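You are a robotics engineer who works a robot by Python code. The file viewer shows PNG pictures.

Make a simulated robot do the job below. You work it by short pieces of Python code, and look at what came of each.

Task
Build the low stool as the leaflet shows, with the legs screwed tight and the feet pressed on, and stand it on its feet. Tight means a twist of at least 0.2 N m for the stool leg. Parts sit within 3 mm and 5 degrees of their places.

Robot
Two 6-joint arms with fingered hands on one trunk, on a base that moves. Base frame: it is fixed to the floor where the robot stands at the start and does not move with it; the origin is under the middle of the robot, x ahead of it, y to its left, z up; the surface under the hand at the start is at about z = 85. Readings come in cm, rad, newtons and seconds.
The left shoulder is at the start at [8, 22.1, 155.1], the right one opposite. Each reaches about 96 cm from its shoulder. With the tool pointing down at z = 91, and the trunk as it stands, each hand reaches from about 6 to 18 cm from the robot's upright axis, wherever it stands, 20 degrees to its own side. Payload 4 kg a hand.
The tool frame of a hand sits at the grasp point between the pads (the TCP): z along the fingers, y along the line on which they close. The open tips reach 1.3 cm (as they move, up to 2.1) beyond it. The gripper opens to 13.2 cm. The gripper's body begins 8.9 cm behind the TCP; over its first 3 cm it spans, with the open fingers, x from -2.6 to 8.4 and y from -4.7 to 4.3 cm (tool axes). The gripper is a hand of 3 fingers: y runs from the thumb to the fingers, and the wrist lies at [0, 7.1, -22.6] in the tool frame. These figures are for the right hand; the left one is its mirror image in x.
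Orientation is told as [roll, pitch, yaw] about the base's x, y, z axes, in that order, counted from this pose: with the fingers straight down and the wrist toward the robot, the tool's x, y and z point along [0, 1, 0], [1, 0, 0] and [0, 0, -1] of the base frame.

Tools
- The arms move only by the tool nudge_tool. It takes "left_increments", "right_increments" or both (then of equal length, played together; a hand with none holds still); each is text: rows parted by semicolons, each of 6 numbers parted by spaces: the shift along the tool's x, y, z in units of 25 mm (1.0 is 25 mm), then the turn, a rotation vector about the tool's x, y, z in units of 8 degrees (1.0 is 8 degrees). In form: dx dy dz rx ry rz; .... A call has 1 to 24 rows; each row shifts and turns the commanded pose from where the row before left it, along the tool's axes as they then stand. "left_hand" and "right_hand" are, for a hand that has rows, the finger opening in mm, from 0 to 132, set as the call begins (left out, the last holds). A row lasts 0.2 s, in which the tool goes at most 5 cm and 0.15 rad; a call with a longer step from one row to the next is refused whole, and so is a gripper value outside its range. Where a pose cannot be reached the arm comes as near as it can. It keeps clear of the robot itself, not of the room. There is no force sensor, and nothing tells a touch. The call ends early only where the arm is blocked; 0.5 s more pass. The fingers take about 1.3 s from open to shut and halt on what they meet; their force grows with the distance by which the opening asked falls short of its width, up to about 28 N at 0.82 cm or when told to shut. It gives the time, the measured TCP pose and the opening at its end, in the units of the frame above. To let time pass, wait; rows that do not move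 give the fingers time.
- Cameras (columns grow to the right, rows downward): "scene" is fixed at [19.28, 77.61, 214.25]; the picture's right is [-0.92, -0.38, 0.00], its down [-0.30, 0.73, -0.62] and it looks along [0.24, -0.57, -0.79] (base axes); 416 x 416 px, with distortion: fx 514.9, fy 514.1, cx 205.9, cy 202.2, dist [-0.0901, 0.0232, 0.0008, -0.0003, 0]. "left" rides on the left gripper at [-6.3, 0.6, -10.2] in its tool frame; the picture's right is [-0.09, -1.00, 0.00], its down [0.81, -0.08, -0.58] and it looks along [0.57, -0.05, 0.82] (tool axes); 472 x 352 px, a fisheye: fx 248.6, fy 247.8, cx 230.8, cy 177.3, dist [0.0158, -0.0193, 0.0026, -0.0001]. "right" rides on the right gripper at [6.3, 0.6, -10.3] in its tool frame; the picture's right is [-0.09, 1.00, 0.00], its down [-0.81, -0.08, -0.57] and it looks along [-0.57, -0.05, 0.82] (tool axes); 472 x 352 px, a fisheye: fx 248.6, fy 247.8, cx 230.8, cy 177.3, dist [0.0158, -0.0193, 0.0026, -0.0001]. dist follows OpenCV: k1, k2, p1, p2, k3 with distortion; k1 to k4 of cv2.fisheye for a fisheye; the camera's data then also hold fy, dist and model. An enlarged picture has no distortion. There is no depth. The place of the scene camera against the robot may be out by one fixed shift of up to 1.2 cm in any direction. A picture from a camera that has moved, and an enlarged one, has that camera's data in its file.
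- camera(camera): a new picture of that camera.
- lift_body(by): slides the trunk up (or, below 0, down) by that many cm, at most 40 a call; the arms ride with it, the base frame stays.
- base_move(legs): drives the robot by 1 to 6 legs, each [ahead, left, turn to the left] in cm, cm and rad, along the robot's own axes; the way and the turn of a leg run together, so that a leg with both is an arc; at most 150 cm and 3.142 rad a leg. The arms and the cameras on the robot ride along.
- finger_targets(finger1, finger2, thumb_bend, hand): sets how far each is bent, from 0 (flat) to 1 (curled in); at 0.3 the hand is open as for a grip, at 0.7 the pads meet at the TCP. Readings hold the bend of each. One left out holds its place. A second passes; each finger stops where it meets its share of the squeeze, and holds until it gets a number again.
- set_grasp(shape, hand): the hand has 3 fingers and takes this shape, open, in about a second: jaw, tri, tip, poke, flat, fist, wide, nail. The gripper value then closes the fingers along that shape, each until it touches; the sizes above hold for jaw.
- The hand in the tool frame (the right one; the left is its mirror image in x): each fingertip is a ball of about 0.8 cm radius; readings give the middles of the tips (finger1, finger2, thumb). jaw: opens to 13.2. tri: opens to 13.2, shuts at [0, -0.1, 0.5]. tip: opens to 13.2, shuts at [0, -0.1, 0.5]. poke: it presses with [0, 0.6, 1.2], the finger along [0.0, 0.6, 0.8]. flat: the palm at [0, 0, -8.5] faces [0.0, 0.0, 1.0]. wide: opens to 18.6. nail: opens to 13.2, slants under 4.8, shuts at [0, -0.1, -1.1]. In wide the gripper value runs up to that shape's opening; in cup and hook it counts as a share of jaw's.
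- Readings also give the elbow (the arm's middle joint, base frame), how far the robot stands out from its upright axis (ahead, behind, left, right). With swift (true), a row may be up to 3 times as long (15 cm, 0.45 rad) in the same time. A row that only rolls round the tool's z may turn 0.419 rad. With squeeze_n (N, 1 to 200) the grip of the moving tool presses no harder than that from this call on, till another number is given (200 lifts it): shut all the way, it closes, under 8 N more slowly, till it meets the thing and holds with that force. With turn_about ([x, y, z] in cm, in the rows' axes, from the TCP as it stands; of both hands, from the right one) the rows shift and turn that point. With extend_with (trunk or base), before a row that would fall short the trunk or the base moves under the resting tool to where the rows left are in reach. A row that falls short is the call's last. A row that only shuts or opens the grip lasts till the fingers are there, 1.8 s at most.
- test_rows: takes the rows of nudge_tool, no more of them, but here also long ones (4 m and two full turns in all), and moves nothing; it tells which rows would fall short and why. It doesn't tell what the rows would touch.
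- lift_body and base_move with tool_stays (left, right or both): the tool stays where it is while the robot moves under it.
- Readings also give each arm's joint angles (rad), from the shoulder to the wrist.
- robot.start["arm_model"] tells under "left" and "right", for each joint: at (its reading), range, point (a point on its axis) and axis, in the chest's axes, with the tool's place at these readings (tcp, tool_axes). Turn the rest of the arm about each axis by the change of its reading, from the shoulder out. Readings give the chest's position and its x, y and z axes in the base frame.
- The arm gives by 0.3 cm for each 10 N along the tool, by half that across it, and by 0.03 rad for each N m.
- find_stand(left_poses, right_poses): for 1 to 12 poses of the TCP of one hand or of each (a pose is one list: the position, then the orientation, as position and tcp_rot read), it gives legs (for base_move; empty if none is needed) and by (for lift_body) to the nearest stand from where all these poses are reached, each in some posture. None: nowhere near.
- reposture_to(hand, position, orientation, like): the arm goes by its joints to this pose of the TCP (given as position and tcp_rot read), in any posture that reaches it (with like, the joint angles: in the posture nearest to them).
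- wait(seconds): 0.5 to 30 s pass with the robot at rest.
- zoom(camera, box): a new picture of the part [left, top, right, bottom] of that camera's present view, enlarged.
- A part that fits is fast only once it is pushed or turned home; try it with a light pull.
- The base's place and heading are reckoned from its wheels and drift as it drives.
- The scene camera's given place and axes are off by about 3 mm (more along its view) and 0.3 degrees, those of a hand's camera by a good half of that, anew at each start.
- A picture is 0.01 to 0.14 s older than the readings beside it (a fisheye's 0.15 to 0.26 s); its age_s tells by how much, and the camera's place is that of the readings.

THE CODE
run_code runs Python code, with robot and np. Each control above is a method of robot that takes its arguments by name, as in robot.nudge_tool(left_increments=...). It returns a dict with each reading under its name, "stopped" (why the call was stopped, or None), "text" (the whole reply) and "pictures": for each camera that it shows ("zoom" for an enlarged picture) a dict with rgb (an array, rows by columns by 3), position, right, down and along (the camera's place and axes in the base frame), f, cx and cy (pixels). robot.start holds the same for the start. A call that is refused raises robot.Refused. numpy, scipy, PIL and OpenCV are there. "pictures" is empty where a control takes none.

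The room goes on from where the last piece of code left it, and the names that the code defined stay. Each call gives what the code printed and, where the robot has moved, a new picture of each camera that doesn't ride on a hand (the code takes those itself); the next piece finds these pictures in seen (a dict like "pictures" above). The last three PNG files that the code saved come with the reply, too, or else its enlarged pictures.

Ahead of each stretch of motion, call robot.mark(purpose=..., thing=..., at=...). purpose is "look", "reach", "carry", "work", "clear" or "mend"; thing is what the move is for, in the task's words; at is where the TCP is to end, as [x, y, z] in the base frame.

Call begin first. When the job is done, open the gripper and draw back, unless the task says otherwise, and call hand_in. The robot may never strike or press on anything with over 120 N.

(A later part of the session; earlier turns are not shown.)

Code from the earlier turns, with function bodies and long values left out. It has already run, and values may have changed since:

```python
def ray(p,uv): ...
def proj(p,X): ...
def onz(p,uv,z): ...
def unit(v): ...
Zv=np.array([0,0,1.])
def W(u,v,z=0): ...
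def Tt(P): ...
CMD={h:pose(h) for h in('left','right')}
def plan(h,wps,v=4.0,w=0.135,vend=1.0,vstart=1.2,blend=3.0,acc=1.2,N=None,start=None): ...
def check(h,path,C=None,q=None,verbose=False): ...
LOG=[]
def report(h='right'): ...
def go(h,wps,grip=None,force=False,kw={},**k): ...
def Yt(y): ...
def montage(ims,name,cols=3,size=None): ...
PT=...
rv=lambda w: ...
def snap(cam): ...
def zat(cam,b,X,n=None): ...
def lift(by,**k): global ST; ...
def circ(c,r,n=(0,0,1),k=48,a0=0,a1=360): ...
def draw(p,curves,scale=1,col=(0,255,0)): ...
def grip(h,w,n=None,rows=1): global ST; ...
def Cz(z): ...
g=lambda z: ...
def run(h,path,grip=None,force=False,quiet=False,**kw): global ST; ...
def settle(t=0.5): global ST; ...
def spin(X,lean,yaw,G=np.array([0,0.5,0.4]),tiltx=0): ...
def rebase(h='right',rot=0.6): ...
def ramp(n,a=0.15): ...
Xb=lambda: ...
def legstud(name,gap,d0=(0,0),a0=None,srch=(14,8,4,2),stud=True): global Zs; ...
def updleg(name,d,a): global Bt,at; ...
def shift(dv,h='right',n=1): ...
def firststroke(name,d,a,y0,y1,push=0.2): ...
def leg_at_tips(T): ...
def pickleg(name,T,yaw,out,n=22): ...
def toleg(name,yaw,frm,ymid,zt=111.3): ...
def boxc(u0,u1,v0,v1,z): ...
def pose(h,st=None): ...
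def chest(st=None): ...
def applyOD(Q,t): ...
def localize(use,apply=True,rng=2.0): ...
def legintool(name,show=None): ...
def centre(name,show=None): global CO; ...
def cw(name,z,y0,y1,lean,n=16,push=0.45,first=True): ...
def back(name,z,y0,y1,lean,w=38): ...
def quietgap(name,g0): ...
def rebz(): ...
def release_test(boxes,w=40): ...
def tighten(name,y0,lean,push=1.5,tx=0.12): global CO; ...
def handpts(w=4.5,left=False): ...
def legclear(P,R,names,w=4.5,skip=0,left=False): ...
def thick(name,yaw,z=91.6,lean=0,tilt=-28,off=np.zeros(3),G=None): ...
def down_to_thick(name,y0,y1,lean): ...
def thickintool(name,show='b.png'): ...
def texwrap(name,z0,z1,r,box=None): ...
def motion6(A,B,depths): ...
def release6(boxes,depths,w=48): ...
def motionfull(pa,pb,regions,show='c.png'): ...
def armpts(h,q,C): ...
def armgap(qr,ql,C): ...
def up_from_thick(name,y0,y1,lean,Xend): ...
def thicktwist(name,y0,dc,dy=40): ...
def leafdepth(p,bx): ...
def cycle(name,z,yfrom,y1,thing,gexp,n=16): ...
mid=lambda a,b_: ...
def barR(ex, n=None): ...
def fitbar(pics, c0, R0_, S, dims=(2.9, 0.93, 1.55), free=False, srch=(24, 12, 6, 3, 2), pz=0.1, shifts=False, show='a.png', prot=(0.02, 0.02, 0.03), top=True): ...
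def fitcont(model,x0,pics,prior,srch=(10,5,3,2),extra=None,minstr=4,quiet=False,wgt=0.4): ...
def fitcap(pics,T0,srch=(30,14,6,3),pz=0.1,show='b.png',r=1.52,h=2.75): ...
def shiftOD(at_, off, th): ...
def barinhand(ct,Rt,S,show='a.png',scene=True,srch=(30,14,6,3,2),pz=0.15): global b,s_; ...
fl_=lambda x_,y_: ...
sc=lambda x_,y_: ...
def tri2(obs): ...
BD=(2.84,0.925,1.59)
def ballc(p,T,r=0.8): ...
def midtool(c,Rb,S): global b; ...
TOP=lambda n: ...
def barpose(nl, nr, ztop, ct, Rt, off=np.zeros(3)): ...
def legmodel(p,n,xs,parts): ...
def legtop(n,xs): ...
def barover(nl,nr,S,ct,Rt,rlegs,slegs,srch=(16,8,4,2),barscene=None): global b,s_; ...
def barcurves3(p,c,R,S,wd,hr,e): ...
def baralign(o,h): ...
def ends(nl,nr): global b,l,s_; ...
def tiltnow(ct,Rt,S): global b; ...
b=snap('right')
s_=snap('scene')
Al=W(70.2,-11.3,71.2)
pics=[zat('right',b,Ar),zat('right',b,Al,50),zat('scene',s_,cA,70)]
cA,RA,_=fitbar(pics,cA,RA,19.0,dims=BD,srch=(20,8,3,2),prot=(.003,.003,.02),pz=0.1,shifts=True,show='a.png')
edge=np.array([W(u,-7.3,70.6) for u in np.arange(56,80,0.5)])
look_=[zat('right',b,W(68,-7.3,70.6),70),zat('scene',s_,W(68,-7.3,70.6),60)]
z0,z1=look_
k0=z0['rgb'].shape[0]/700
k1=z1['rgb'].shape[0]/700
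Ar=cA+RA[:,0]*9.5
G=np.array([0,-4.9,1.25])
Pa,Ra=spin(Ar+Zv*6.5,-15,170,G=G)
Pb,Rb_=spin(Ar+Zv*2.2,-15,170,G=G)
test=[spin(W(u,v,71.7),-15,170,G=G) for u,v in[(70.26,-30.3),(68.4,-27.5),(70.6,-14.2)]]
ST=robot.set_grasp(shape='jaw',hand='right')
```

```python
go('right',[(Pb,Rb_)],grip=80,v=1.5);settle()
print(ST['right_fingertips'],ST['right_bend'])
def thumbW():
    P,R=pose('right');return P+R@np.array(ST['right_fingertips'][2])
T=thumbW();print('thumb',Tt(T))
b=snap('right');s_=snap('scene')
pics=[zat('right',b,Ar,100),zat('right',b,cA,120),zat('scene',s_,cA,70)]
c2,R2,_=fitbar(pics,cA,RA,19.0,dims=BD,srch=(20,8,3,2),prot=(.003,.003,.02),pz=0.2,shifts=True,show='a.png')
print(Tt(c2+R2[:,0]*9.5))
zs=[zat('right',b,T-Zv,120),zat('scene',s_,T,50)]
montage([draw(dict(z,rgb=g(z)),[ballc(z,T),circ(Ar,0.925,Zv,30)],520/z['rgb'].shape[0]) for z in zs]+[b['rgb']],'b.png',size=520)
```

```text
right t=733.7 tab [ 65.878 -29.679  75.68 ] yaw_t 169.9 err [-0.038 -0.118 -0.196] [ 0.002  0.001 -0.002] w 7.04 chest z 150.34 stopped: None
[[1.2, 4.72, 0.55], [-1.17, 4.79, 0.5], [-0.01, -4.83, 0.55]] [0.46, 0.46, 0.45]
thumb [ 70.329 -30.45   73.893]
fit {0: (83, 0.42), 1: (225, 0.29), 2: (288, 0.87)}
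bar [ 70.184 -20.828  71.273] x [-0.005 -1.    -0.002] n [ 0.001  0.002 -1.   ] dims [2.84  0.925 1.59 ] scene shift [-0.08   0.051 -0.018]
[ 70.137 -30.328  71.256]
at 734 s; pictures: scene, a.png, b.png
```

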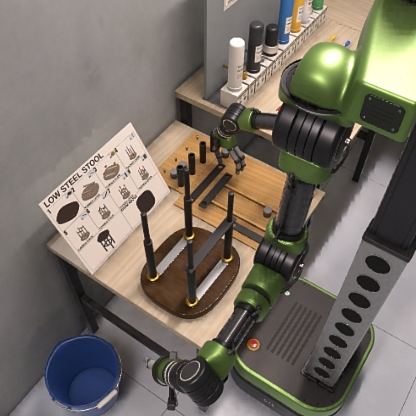

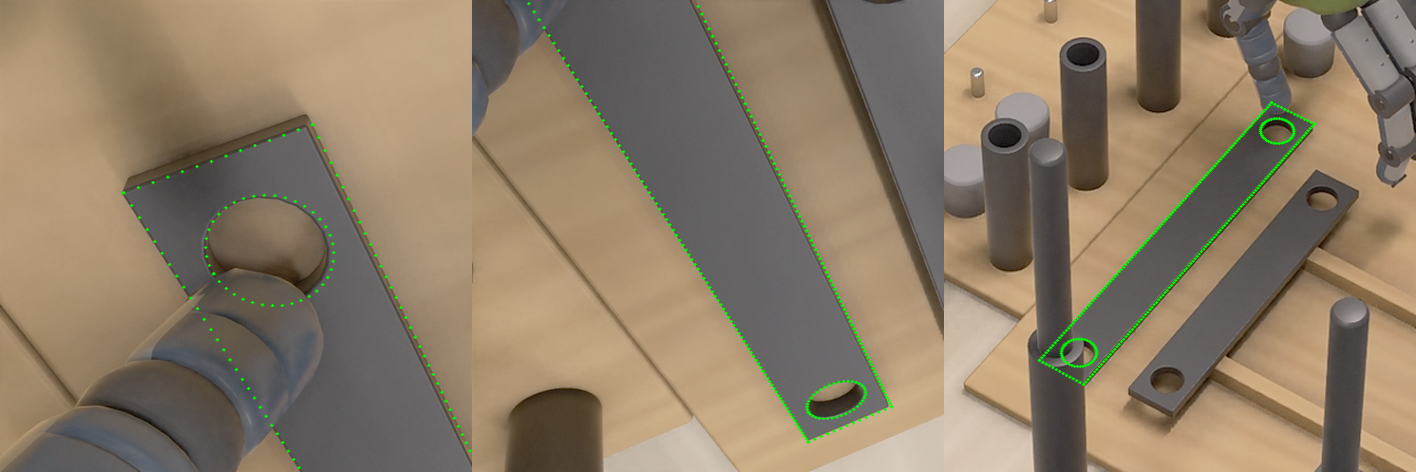

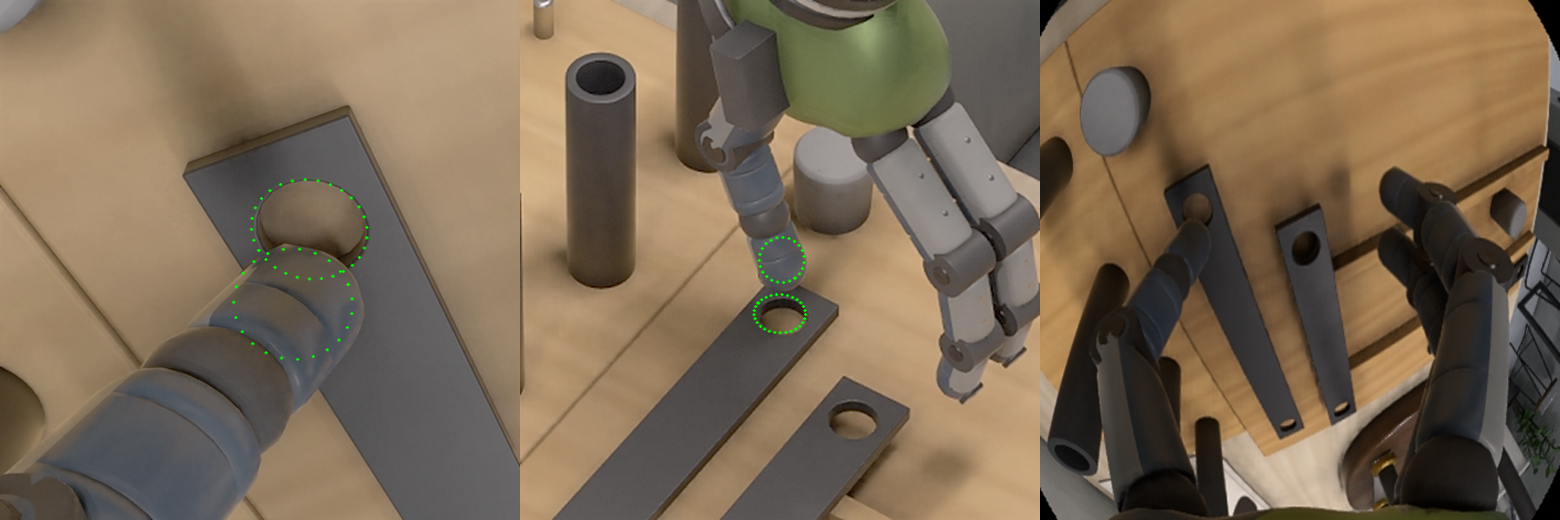

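```python
P,R=pose('right')
k=zs[1]['rgb'].shape[0]/520
def onplane(p,uv,P0,n):
    d=ray(p,np.array(uv,float));d=d[1] if isinstance(d,tuple) else d;o=np.array(p['position']);return o+d*((P0-o)@n)/(d@n)
for nm,uv,x_ in[('thumb joint',(708-520,140),-1.0),('f joint1',(940-520,272),-2.2),('f joint2',(957-520,353),-2.1),('f tip',(958-520,380),-1.2)]:
    X=onplane(zs[1],np.array(uv)*k,P+R[:,0]*x_,R[:,0]);print(nm,Tt(X),R.T@(X-P))
for nm,uv,x_ in[('thumb joint',((1115-1040)*472/520,335*352/520),1.0),('f joint1',((1492-1040)*472/520,265*352/520),2.2),('f joint2',((1435-1040)*472/520,190*352/520),2.1)]:
    X=onplane(b,np.array(uv),P+R[:,0]*x_,R[:,0]);print(nm,Tt(X),R.T@(X-P))
```

```text
thumb joint [ 73.205 -29.967  78.727] [-1.    -6.226 -4.829]
f joint1 [ 61.78  -26.716  81.834] [-2.2    5.994 -4.755]
f joint2 [ 60.867 -26.648  78.394] [-2.1    5.978 -1.197]
f tip [ 61.288 -27.632  75.812] [-1.2    4.741  1.142]
thumb joint [ 72.29  -31.836  79.093] [ 1.    -5.577 -5.039]
f joint1 [ 61.586 -31.152  82.241] [ 2.2    5.534 -5.309]
f joint2 [ 60.718 -30.888  78.674] [ 2.1    5.476 -1.631]
at 734 s; pictures: none, as the robot has not moved
```

```python
Pc,Rc=CMD['right']
go('right',[(Pc+W(-0.1,0.05,-2.1),Rc)],v=0.8,vstart=0.8,vend=0.4);settle()
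T=thumbW();print('thumb',Tt(T),ST['right_fingertips'])
b=snap('right');s_=snap('scene')
zs=[zat('right',b,T,100),zat('scene',s_,T,35)]
montage([draw(dict(z,rgb=g(z)),[ballc(z,T),circ(Ar,0.925,Zv,30)],520/z['rgb'].shape[0]) for z in zs]+[g(zs[0]),g(zs[1])],'b.png',size=520,cols=2)
```

```text
right t=735.3 tab [ 65.828 -29.547  73.75 ] yaw_t 169.9 err [ 0.012 -0.036 -0.026] [ 0.002  0.001 -0.002] w 8.13 chest z 150.34 stopped: None
thumb [ 70.248 -30.314  71.963] [[1.2, 4.72, 0.55], [-1.17, 4.79, 0.5], [-0.01, -4.83, 0.55]]
at 736 s; pictures: scene, b.png
```

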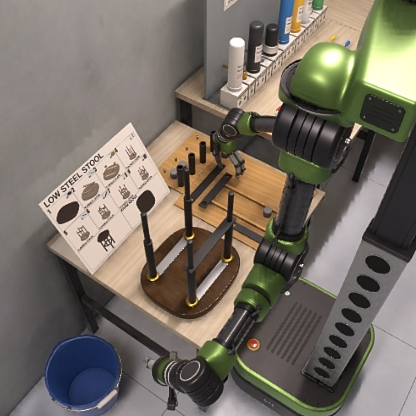

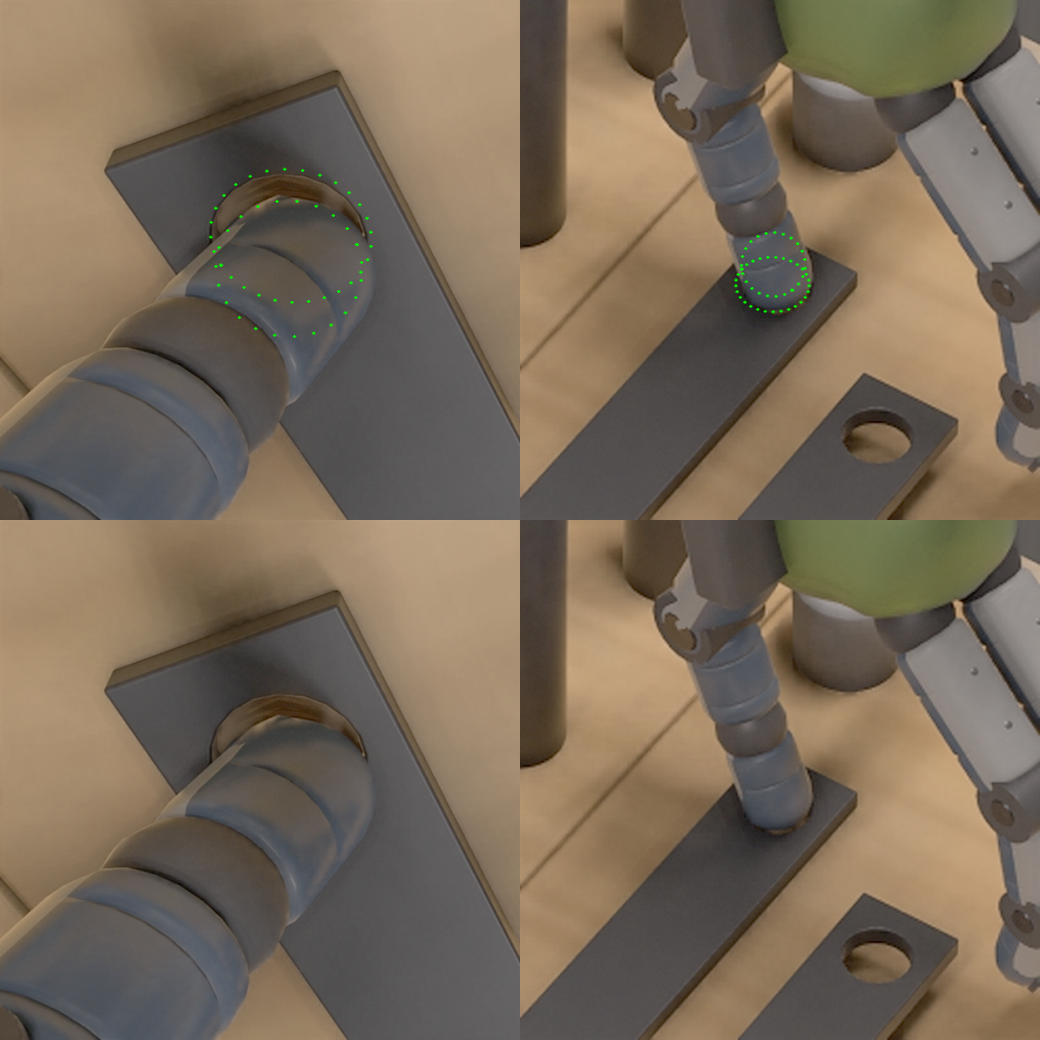

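```python
Pc,Rc=CMD['right'];P0=Pc+W(0,0,-0.3)
robot.mark(purpose='work',thing='long black bar: slide it over the edge of the board',at=(P0+W(0.3,16,0)).tolist())
path=[(P0,Rc)]+plan('right',[(P0+W(-1.8,2.8,0),Rc),(P0+W(-1.2,7.0,0),Rc)],v=1.0,vstart=0.5,vend=0.5,blend=1.0,start=(P0,Rc))
run('right',path);settle()
T=thumbW();print('thumb',Tt(T),ST['right_fingertips'])
b=snap('right');s_=snap('scene')
montage([g(zat('right',b,T,100)),g(zat('scene',s_,T+W(0,8,0),80)),b['rgb']],'b.png',size=520,cols=3)
```

```text
right t=738.1 tab [ 64.549 -22.569  73.49 ] yaw_t 169.8 err [-0.067 -0.058  0.014] [ 0.002 -0.001 -0.004] w 8.12 chest z 150.34 stopped: None
thumb [ 69.098 -23.448  71.858] [[1.2, 4.72, 0.55], [-1.17, 4.79, 0.5], [0.07, -4.9, 0.39]]
at 739 s; pictures: scene, b.png
```

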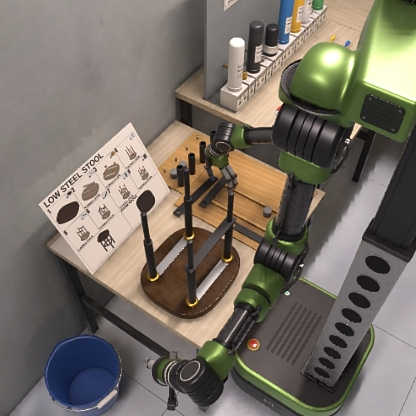

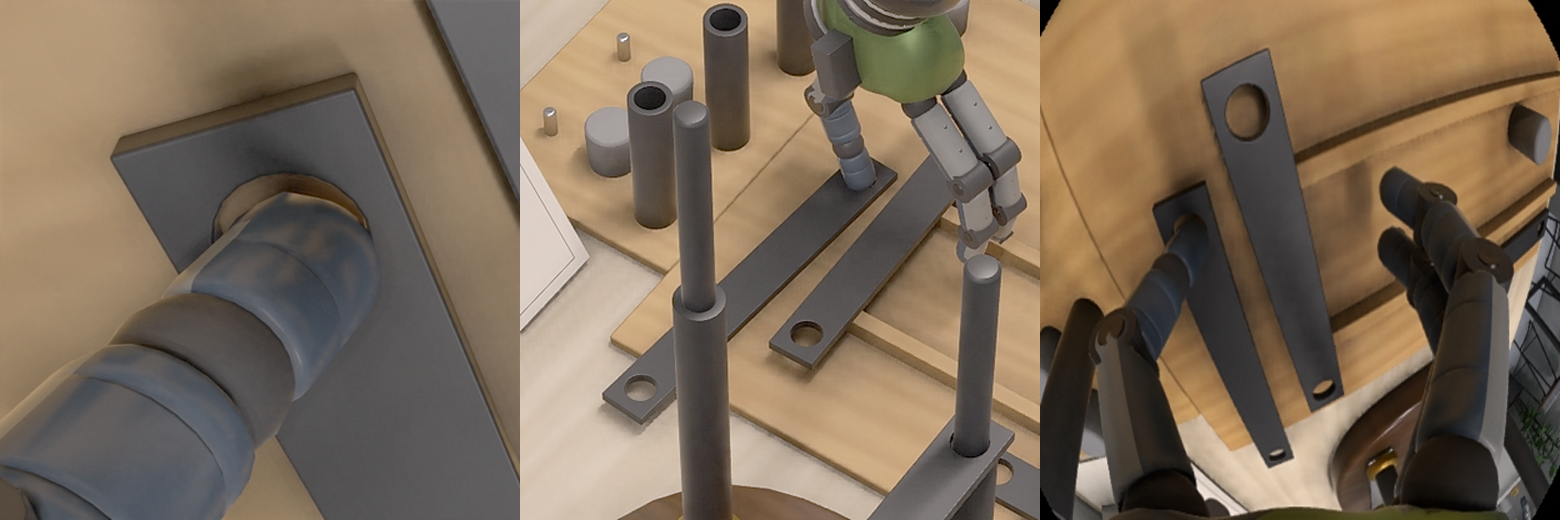

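```python
hl=onz(s_,np.array(proj(s_,T+W(0,8,0)))+(np.array([640-520,387])/520-0.5)*80,71.2);print(Tt(hl))
def barA(hr,hl,srch=(20,8,3,2),prot=(.003,.003,.03)):
    ex=unit(hr-hl);c=hr-ex*9.5
    pics=[zat('right',b,hr,100),zat('right',b,c-ex*4,100),zat('scene',s_,c,70)]
    c,R,_=fitbar(pics,c,barR(ex),19.0,dims=BD,srch=srch,prot=prot,pz=0.1,shifts=True,show='a.png')
    print('hr',Tt(c+R[:,0]*9.5),'hl',Tt(c-R[:,0]*9.5));return c,R
cA,RA=barA(np.r_[T[:2],71.25]+W(0,-0.15,0),hl+Zv*0.05)
```

```text
[70.654 -4.464 71.2  ]
fit {0: (78, 1.37), 1: (193, 0.25), 2: (283, 0.43)}
bar [ 69.832 -13.947  71.224] x [-0.08  -0.997 -0.002] n [-0.     0.002 -1.   ] dims [2.84  0.925 1.59 ] scene shift [-0.015  0.054 -0.013]
hr [ 69.074 -23.417  71.208] hl [70.59  -4.477 71.24 ]
at 739 s; pictures: a.png
```

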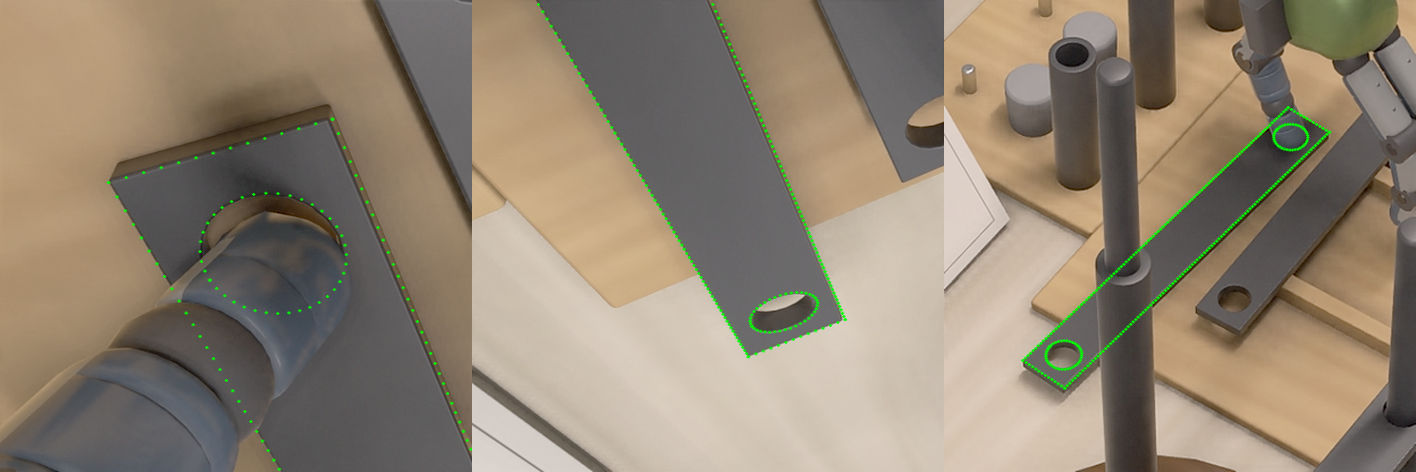

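```python
P0,Rc=CMD['right']
go('right',[(P0+W(-1.05,1.3,0),Rc),(P0+W(-0.5,6.3,0),Rc)],v=1.0,vstart=0.5,vend=0.5,blend=0.8);settle()
T=thumbW();print('thumb',Tt(T),ST['right_fingertips'])
b=snap('right');s_=snap('scene')
hr=np.r_[T[:2],71.25]
cA,RA=barA(hr,hr+W(0.16,0.987,0)*19,srch=(50,24,8,3,2),prot=(.003,.02,.06))
```

```text
right t=740.6 tab [ 64.105 -16.41   73.57 ] yaw_t 169.6 err [-0.011 -0.199  0.094] [-0.001 -0.005 -0.007] w 8.02 chest z 150.34 stopped: None
thumb [ 68.669 -17.285  71.947] [[1.2, 4.72, 0.55], [-1.17, 4.79, 0.5], [0.07, -4.9, 0.39]]
fit {0: (85, 0.55), 1: (193, 0.15), 2: (288, 0.36)}
bar [70.29  -7.798 71.171] x [-0.162 -0.987 -0.012] n [ 0.001  0.012 -1.   ] dims [2.84  0.925 1.59 ] scene shift [-0.141  0.015 -0.018]
hr [ 68.748 -17.171  71.054] hl [71.833  1.575 71.288]
at 741 s; pictures: scene, a.png
```

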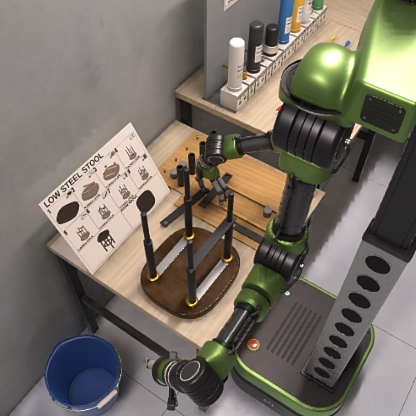

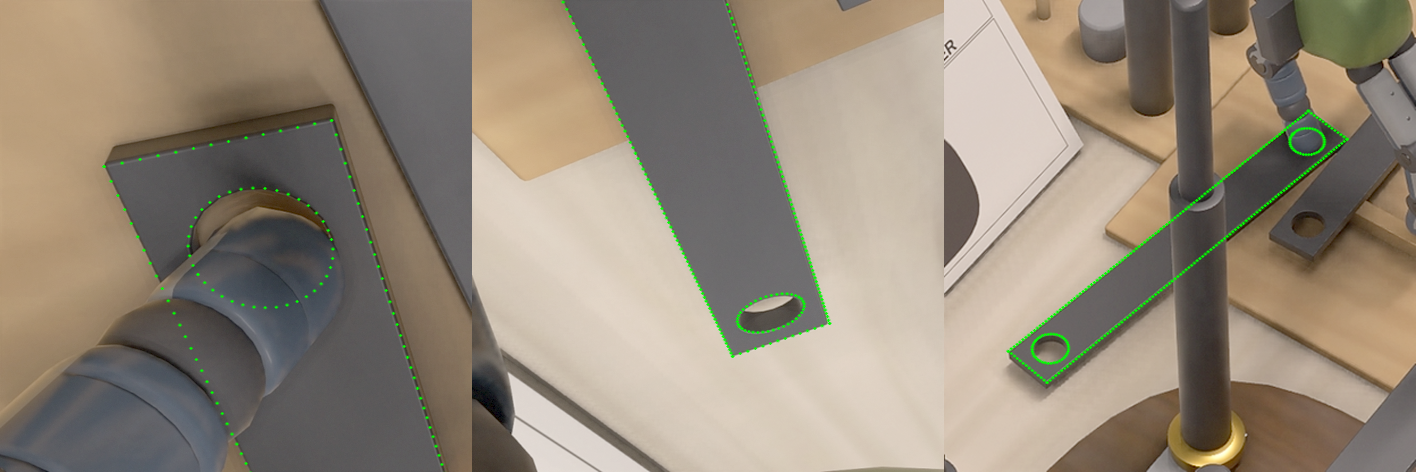

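```python
P0,Rc=CMD['right']
go('right',[(P0+W(-0.25,3.15,0),Rc)],v=1.0,vstart=0.6,vend=0.5)
P1,_=CMD['right']
Pg=W(70.9,-4.9,77.0);Rg=Yt(180-14)
print(legclear(Pg,Rg,['BR','FR'],w=8),legclear(Pg-Zv*5.5,Rg,['BR','FR'],w=4))
robot.mark(purpose='reach',thing='long black bar',at=(Pg-Zv*5.6).tolist())
go('right',[(P1+Zv*2.2,Rc),(Pg,Rg)],grip=None,v=2.2,vstart=0.7,blend=1.0);grip('right',38);settle()
b=snap('right');s_=snap('scene')
hr=W(68.5,-14.05,71.55)
montage([b['rgb'],g(zat('scene',s_,W(70,-5,71),80))],'b.png',size=600,cols=2)
cA,RA=barA(hr,hr+W(0.25,0.968,-0.045)*19,srch=(50,24,8,3,2),prot=(.003,.02,.06))
```

```text
right t=742.4 tab [ 63.861 -13.3    73.58 ] yaw_t 169.6 err [-0.005 -0.239  0.104] [-0.    -0.006 -0.008] w 8.08 chest z 150.03 stopped: None
{'BR': 1.2, 'FR': 13.5} {'BR': 0.7, 'FR': 13.1}
right t=744.4 tab [70.905 -4.921 76.9  ] yaw_t 166.1 err [ 0.005 -0.021 -0.1  ] [0.001 0.003 0.002] w 8.0 chest z 150.2 stopped: None
right t=746.0 tab [70.909 -4.94  76.92 ] yaw_t 166.1 err [ 0.009 -0.04  -0.08 ] [0.002 0.001 0.002] w 3.72 chest z 150.2 stopped: None
[[1.19, 2.7, 0.51], [-1.15, 2.58, 0.47], [0.07, -2.78, 0.44]] [0.59, 0.59, 0.59]
fit {0: (66, 0.23), 1: (118, 0.6), 2: (304, 0.26)}
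bar [70.821 -4.653 71.035] x [-0.261 -0.964  0.054] n [-0.014 -0.052 -0.999] dims [2.84  0.925 1.59 ] scene shift [-0.041 -0.11   0.013]
hr [ 68.34  -13.809  71.551] hl [73.301  4.502 70.519]
at 746 s; pictures: scene, b.png, a.png
```

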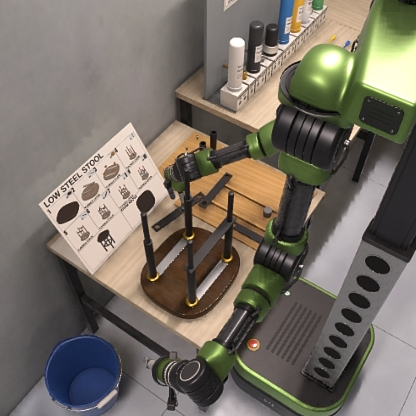

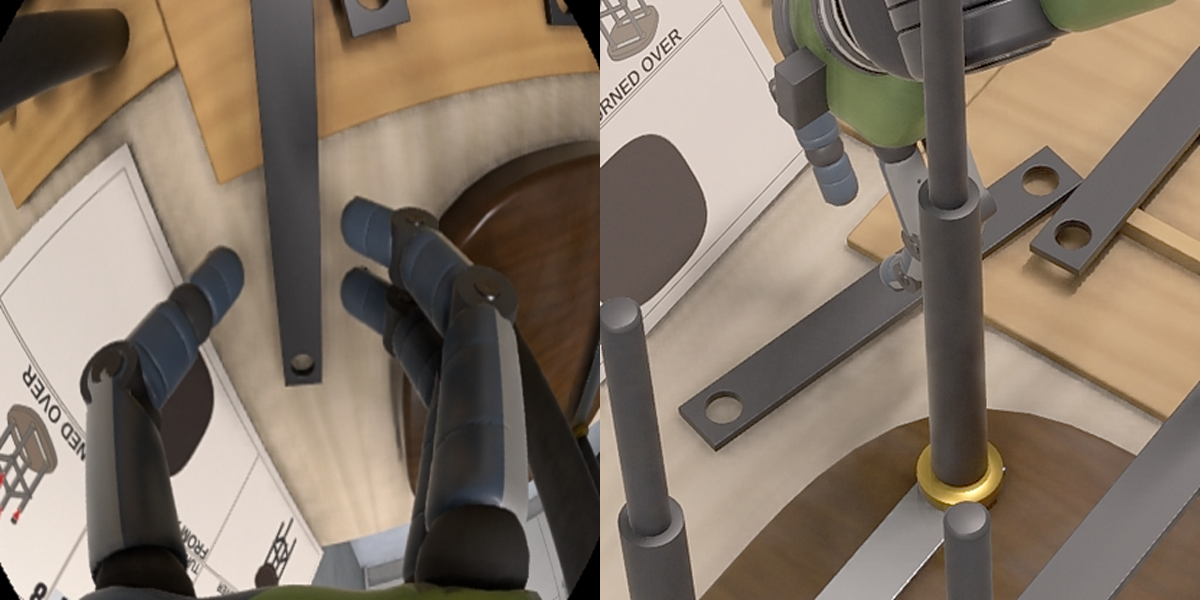

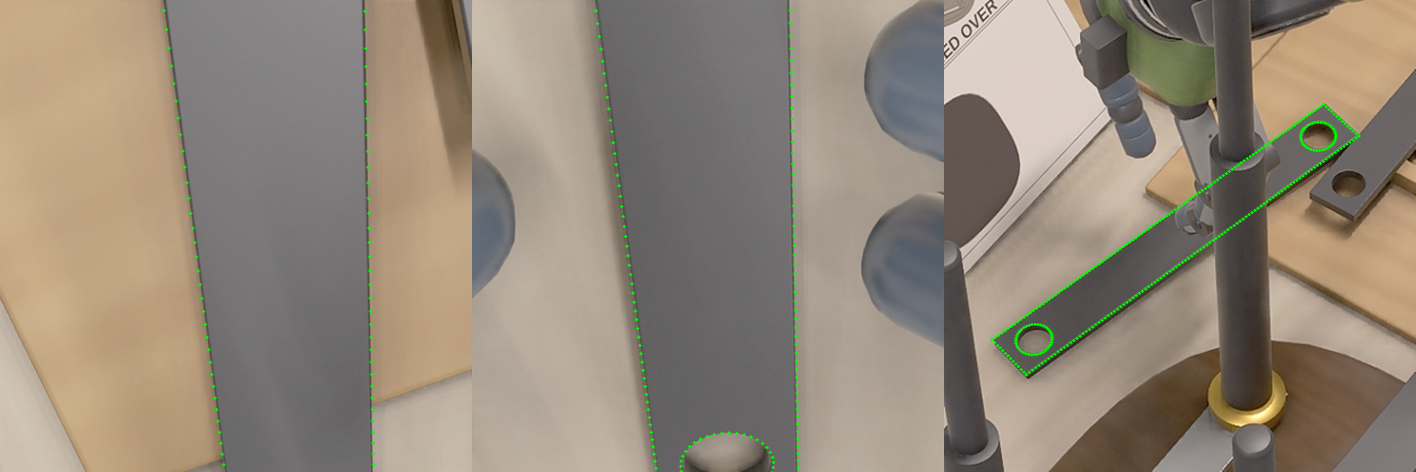

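```python
l=snap('left');P,R=pose('right');Wp=P+R@np.array([0,7.1,-22.6]);print(Tt(Wp),Tt(ST['right_elbow']),ST['right_joint angles'])
zs=[zat('scene',s_,Wp,110),zat('left',l,W(62,0,92),120)]
cur=[circ(Wp,r_,Zv,40) for r_ in(4,5)]+[np.array([np.r_[PT['BR'][:2],z] for z in np.arange(90,106.4,1)])]
montage([draw(dict(z,rgb=g(z)),cur,700/z['rgb'].shape[0]) for z in zs],'b.png',size=700,cols=2)
```

```text
[64.049 -3.293 99.534] [ 39.898 -20.135 117.91 ] [-0.609, 0.447, 0.0, 0.67, -0.763, -0.768, -1.824]
at 746 s; pictures: b.png
```

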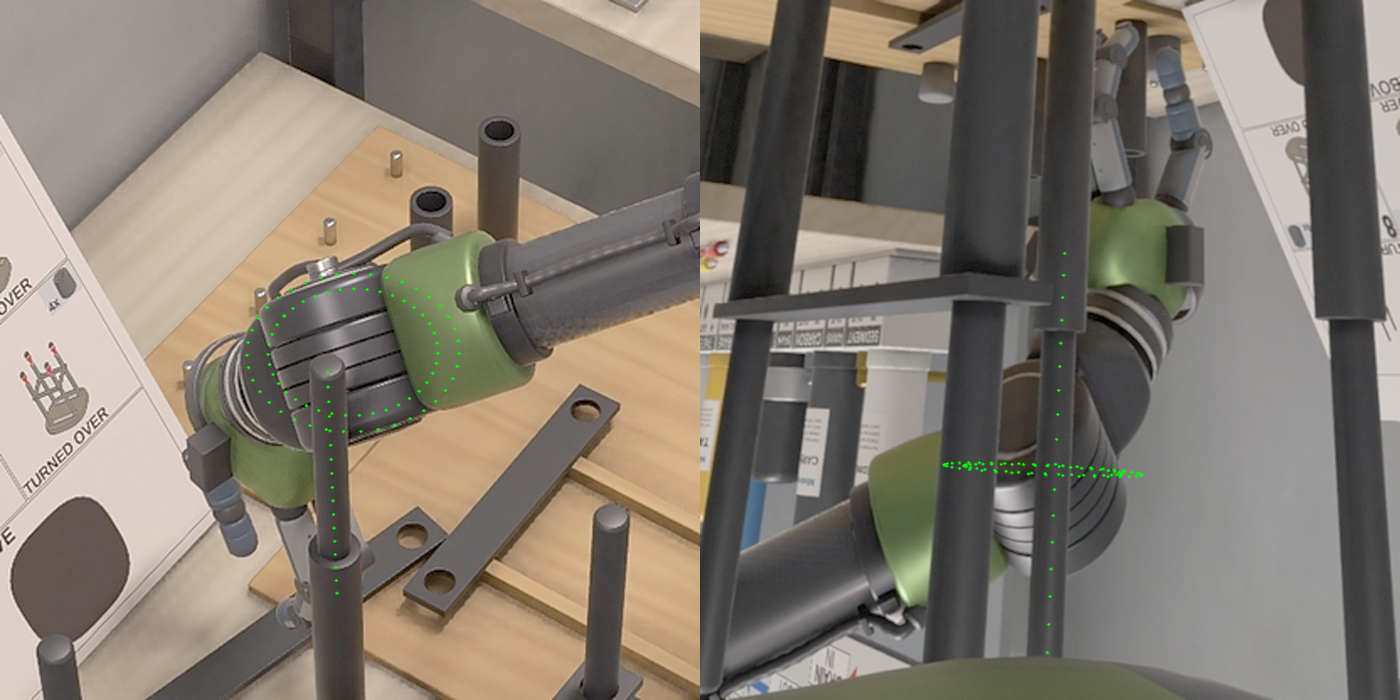

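```python
Rg=barR(unit(RA[:,0]*[1,1,0]));Pg=np.r_[cA[:2],71.75]+Rg[:,1]*0.03
print(legclear(Pg,Rg,['BR'],w=4))
go('right',[(Pg+Zv*2.5,Rg),(Pg,Rg)],v=1.2,vstart=1.0,vend=0.3,acc=0.3,blend=0.5);settle()
print(ST['right_fingertips'],ST['right_bend'])
b=snap('right');s_=snap('scene');l=snap('left');P,R=pose('right')
mt=midtool(cA,RA,12.0)
montage([g(zat('right',b,P+R@np.array([0,0,0.5]),170)),g(zat('scene',s_,P,45)),g(zat('left',l,P,50))[::-1,::-1]],'b.png',size=520,cols=3)
```

```text
{'BR': 0.4}
Traceback (most recent call last):
  File "code234", line 3, in <module>
    go('right',[(Pg+Zv*2.5,Rg),(Pg,Rg)],v=1.2,vstart=1.0,vend=0.3,acc=0.3,blend=0.5);settle()
    ~~^^^^^^^^^^^^^^^^^^^^^^^^^^^^^^^^^^^^^^^^^^^^^^^^^^^^^^^^^^^^^^^^^^^^^^^^^^^^^^
  File "code16", line 68, in go
    def go(h,wps,grip=None,force=False,kw={},**k): run(h,plan(h,wps,**k),grip,force,**kw)
                                                   ~~~^^^^^^^^^^^^^^^^^^^^^^^^^^^^^^^^^^^
  File "code69", line 11, in run
    if (m<0.0 or not ok) and not force: raise RuntimeError('unreachable %s %s %s'%(m,j,t))
                                        ^^^^^^^^^^^^^^^^^^^^^^^^^^^^^^^^^^^^^^^^^^^^^^^^^^
RuntimeError: unreachable -0.335 0.28 right hand would fall short: row 3, 4, 5, 6 (row 3: the arm is stretched; short by 0.8 cm and 0.0 rad; the last pose is in reach with the trunk moved by -10.0 cm; with extend_with the robot looks for a place from which the rows are in reach)
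at 746 s; pictures: scene
```

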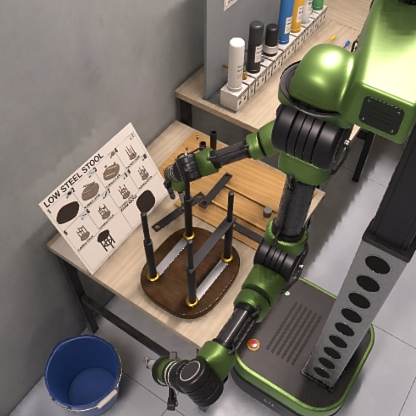

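```python
ct0=np.array([0,0,0.3]);Rt0=np.eye(3)
for z in (150,148,146,144,142,140):
    C=Cz(z)
    out=[check('right',[(Pg-Zv*0.3,Rg)],C)[0]]
    for zz in(109,94):
        P_,R_=barpose('BL','BR',zz,ct0,Rt0);out.append(check('right',[(P_,R_)],C)[0])
    print(z,out)
```

```text
150 [-0.14, 0.384, 0.72]
148 [-0.07, 0.343, 0.672]
146 [0.416, 0.303, 0.625]
144 [0.644, 0.263, 0.579]
142 [0.791, 0.225, 0.534]
140 [0.908, 0.188, 0.49]
at 746 s; pictures: none, as the robot has not moved
```

```python
go('right',[(np.r_[Pg[:2],76.9],Rg)],v=1.0)
lift(-4.0,tool_stays='left');rebase('left');print(ST['right_fingertips'])
go('right',[(Pg,Rg)],v=0.6,vstart=0.6,vend=0.3,acc=0.3);settle()
print(ST['right_fingertips'],ST['right_bend'])
b=snap('right');s_=snap('scene');l=snap('left');P,R=pose('right')
mt=midtool(cA,RA,12.0)
montage([g(zat('right',b,P+R@np.array([0,0,0.5]),170)),g(zat('scene',s_,P,45)),g(zat('left',l,P,50))[::-1,::-1]],'b.png',size=520,cols=3)
```

```text
right t=747.0 tab [70.985 -4.678 76.75 ] yaw_t 165.1 err [ 0.193 -0.032 -0.15 ] [-0.     0.002  0.005] w 3.77 chest z 150.2 stopped: None
right t=748.5 tab [70.862 -4.725 72.81 ] yaw_t 165.1 err [ 0.07 -0.08 -0.09] [-0.     0.002  0.005] w 3.77 chest z 145.88 stopped: None
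[[1.19, 2.7, 0.51], [-1.17, 2.71, 0.6], [0.07, -2.78, 0.44]]
right t=749.6 tab [70.935 -4.545 71.62 ] yaw_t 165.1 err [ 0.144  0.1   -0.13 ] [-0.     0.002  0.005] w 3.77 chest z 145.88 stopped: None
[[1.19, 2.7, 0.51], [-1.17, 2.71, 0.6], [0.07, -2.78, 0.44]] [0.59, 0.59, 0.59]
fit {0: (71, 0.28), 1: (108, 0.25)}
bar [70.929 -4.808 70.959] x [-0.262 -0.963  0.056] n [-0.015 -0.054 -0.998] dims [2.84  0.925 1.59 ] scene shift [0. 0. 0.]
mid-plane in tool [ 0.289 -0.05   0.97 ] [[1.19, 2.7, 0.51], [-1.17, 2.71, 0.6], [0.07, -2.78, 0.44]]
at 750 s; pictures: scene, b.png
```

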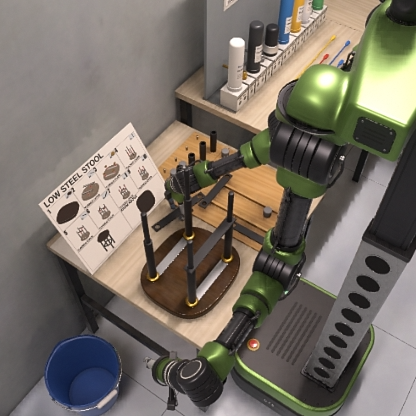

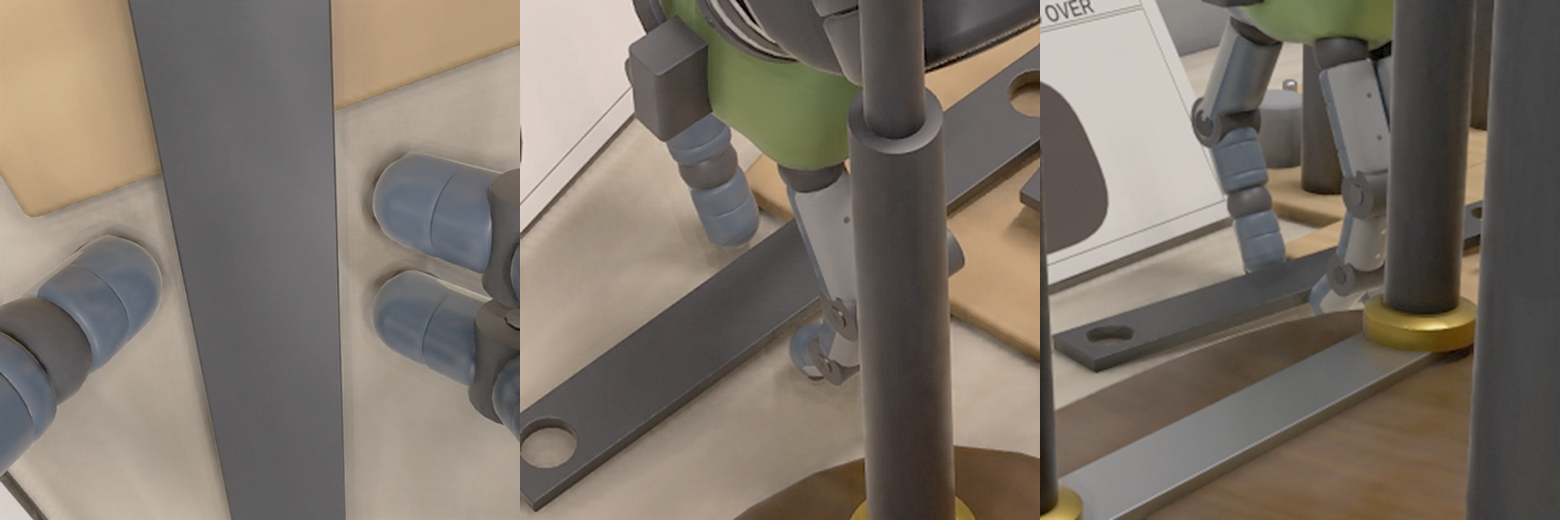

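```python
Pc,Rc=CMD['right']
run('right',[(Pc+W(0,-0.05,-0.3),Rc)]);settle()
print(ST['right_fingertips'],ST['right_bend']);report()
mt=midtool(cA,RA,12.0);s_=snap('scene');l=snap('left');P,R=pose('right')
montage([g(zat('right',b,P+R@np.array([0,0,0.5]),170)),g(zat('scene',s_,P,45)),g(zat('left',l,P,50))[::-1,::-1]],'b.png',size=520,cols=3)
```

```text
right t=750.6 tab [71.006 -4.775 71.37 ] yaw_t 165.1 err [ 0.215 -0.08  -0.08 ] [ 0.    -0.003  0.005] w 3.77 chest z 145.89 stopped: None
[[1.19, 2.7, 0.51], [-1.17, 2.71, 0.6], [0.07, -2.78, 0.44]] [0.59, 0.59, 0.59]
right t=751.1 tab [71.016 -4.773 71.35 ] yaw_t 165.1 err [ 0.224 -0.078 -0.1  ] [ 0.    -0.003  0.005] w 3.79 chest z 145.88 stopped: None
fit {0: (71, 0.27), 1: (110, 0.24)}
bar [71.001 -4.745 70.85 ] x [-0.262 -0.964  0.055] n [-0.015 -0.053 -0.998] dims [2.84  0.925 1.59 ] scene shift [0. 0. 0.]
mid-plane in tool [-0.007  0.025  0.789] [[1.19, 2.7, 0.51], [-1.17, 2.71, 0.6], [0.07, -2.78, 0.44]]
at 751 s; pictures: scene, b.png
```

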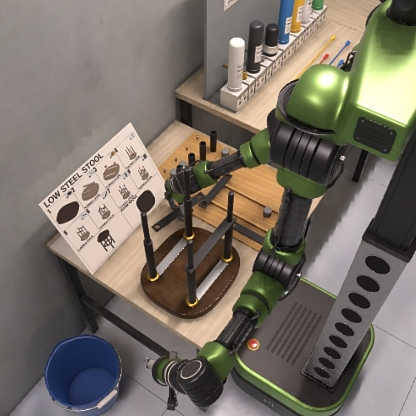

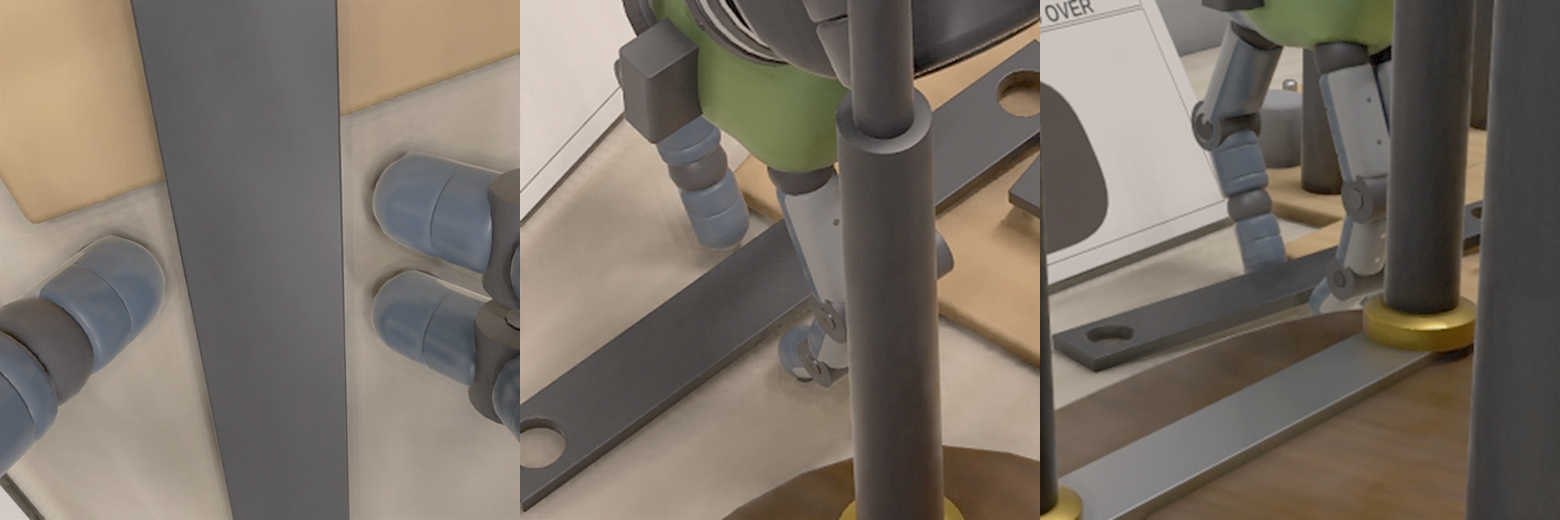

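```python
Pc,Rc=CMD['right']
run('right',[(Pc+W(0,0,-0.12),Rc)]);print(ST['right_fingertips'],ST['right_bend'])
grip('right',0,11);settle()
mt=midtool(cA,RA,12.0);s_=snap('scene');l=snap('left');P,R=pose('right')
montage([g(zat('right',b,P+R@np.array([0,0,0.5]),170)),g(zat('scene',s_,P,75)),g(zat('left',l,P,50))[::-1,::-1]],'b.png',size=520,cols=3)
```

```text
right t=751.7 tab [71.016 -4.773 71.34 ] yaw_t 165.1 err [ 0.224 -0.078  0.01 ] [ 0.    -0.002  0.005] w 3.86 chest z 145.95 stopped: None
[[1.19, 2.7, 0.51], [-1.17, 2.71, 0.6], [0.07, -2.78, 0.44]] [0.59, 0.59, 0.58]
right t=752.7 tab [70.887 -4.607 71.45 ] yaw_t 164.7 err [0.096 0.089 0.12 ] [ 0.001 -0.002 -0.002] w 2.52 chest z 145.95 stopped: None
[[1.21, 2.04, 0.57], [-1.23, 2.1, 0.46], [0.08, -2.21, 0.29]] [0.62, 0.62, 0.62]
fit {0: (70, 0.26), 1: (98, 0.26)}
bar [70.839 -4.694 70.881] x [-0.265 -0.963  0.055] n [-0.015 -0.053 -0.998] dims [2.84  0.925 1.59 ] scene shift [0. 0. 0.]
mid-plane in tool [0.191 0.063 0.738] [[1.24, 2.0, 0.59], [-1.23, 1.97, 0.46], [0.0, -1.99, 0.25]]
at 753 s; pictures: scene, b.png
```

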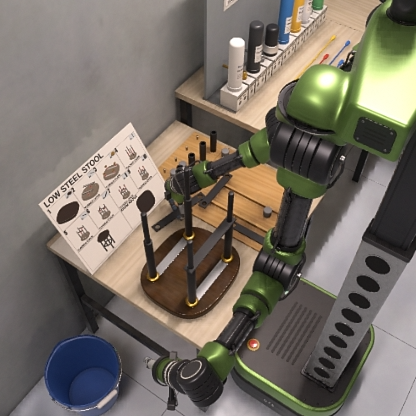

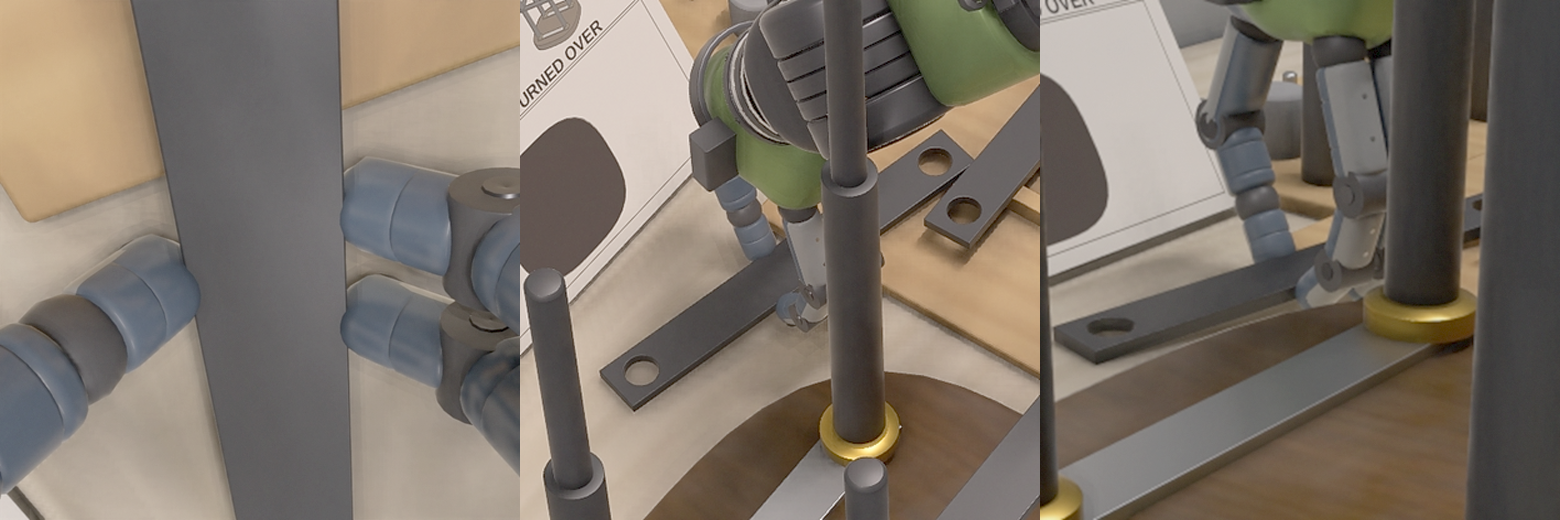

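```python
last=None
for h,c,st in LOG[-95:]:
    if h=='right' and 2.0<st['right_width']<3.0:
        print('%.0f'%st['clock'],Tt(c[0]),st['right_width'],st['right_fingertips'],st['right_bend'])
print(ST['right_width'],ST['right_bend'])
```

```text
690 [ 52.021 -21.29   75.668] 2.79 [[1.18, 2.03, 0.37], [-1.17, 2.0, 0.39], [0.01, -2.02, 0.23]] [0.63, 0.63, 0.62]
693 [ 52.521 -17.89   72.62 ] 2.65 [[1.22, 1.83, 0.45], [-1.22, 2.06, 0.44], [0.05, -2.08, 0.25]] [0.64, 0.63, 0.62]
706 [ 51.871 -19.545  74.581] 2.36 [[1.19, 1.84, 0.64], [-1.19, 1.92, 0.47], [0.07, -2.17, 0.4]] [0.64, 0.64, 0.62]
712 [ 45.873  13.014 108.083] 2.43 [[1.19, 1.81, 0.46], [-1.22, 1.81, 0.48], [0.07, -2.17, 0.4]] [0.64, 0.64, 0.62]
714 [ 45.92   12.943 107.693] 2.43 [[1.19, 1.81, 0.46], [-1.22, 1.81, 0.48], [0.07, -2.17, 0.4]] [0.64, 0.64, 0.62]
716 [ 45.83   13.05  105.993] 2.43 [[1.19, 1.81, 0.46], [-1.22, 1.81, 0.48], [0.07, -2.17, 0.4]] [0.64, 0.64, 0.62]
718 [ 46.067  13.047 105.993] 2.33 [[1.26, 1.77, 0.55], [-1.15, 1.84, 0.47], [0.07, -2.17, 0.4]] [0.64, 0.64, 0.62]
719 [ 46.067  13.047 100.993] 2.37 [[1.26, 1.77, 0.55], [-1.15, 1.84, 0.47], [-0.06, -2.15, 0.42]] [0.64, 0.63, 0.62]
721 [46.067 13.047 94.367] 2.34 [[1.19, 1.83, 0.44], [-1.12, 1.8, 0.5], [0.04, -2.24, 0.38]] [0.64, 0.64, 0.62]
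2.63 [0.63, 0.63, 0.62]
at 753 s; pictures: none, as the robot has not moved
```

```python
Pc,Rc=CMD['right']
robot.mark(purpose='carry',thing='long black bar',at=barpose('BL','BR',94.0,ct0,Rt0)[0].tolist())
go('right',[(Pc+W(0.35,0,0.5),Rc),(Pc+W(0.6,0,2.0),Rc)],v=0.7,vstart=0.4,vend=0.5,acc=0.3,blend=0.3);settle()
print(ST['right_fingertips'],ST['right_bend'])
ct,Rt=barinhand(np.array([0.1,0.05,0.45]),rv([0,0.0,0]),19.0,srch=(50,30,14,6,3,2))
l=snap('left');P,R=pose('right')
montage([g(zat('right',b,P+R@np.array([0,0,0.5]),170)),g(zat('scene',s_,P,75)),g(zat('left',l,P,70))[::-1,::-1]],'b.png',size=520,cols=3)
```

```text
right t=754.5 tab [71.409 -4.789 73.27 ] yaw_t 164.5 err [ 0.017 -0.094 -0.06 ] [-0.001 -0.002 -0.005] w 2.55 chest z 145.98 stopped: None
[[1.24, 2.0, 0.59], [-1.23, 1.97, 0.46], [0.0, -1.99, 0.25]] [0.63, 0.63, 0.62]
fit {0: (89, 0.25), 1: (86, 0.03), 2: (45, 0.07), 3: (279, 0.2)}
bar [71.316 -4.867 72.81 ] x [-0.268 -0.961  0.065] n [-0.018 -0.062 -0.998] dims [2.84  0.925 1.59 ] scene shift [-0.056 -0.065  0.005]
ct [0.09  0.074 0.45 ] rot [-0.003  0.065  0.002]
at 755 s; pictures: scene, a.png, b.png
```

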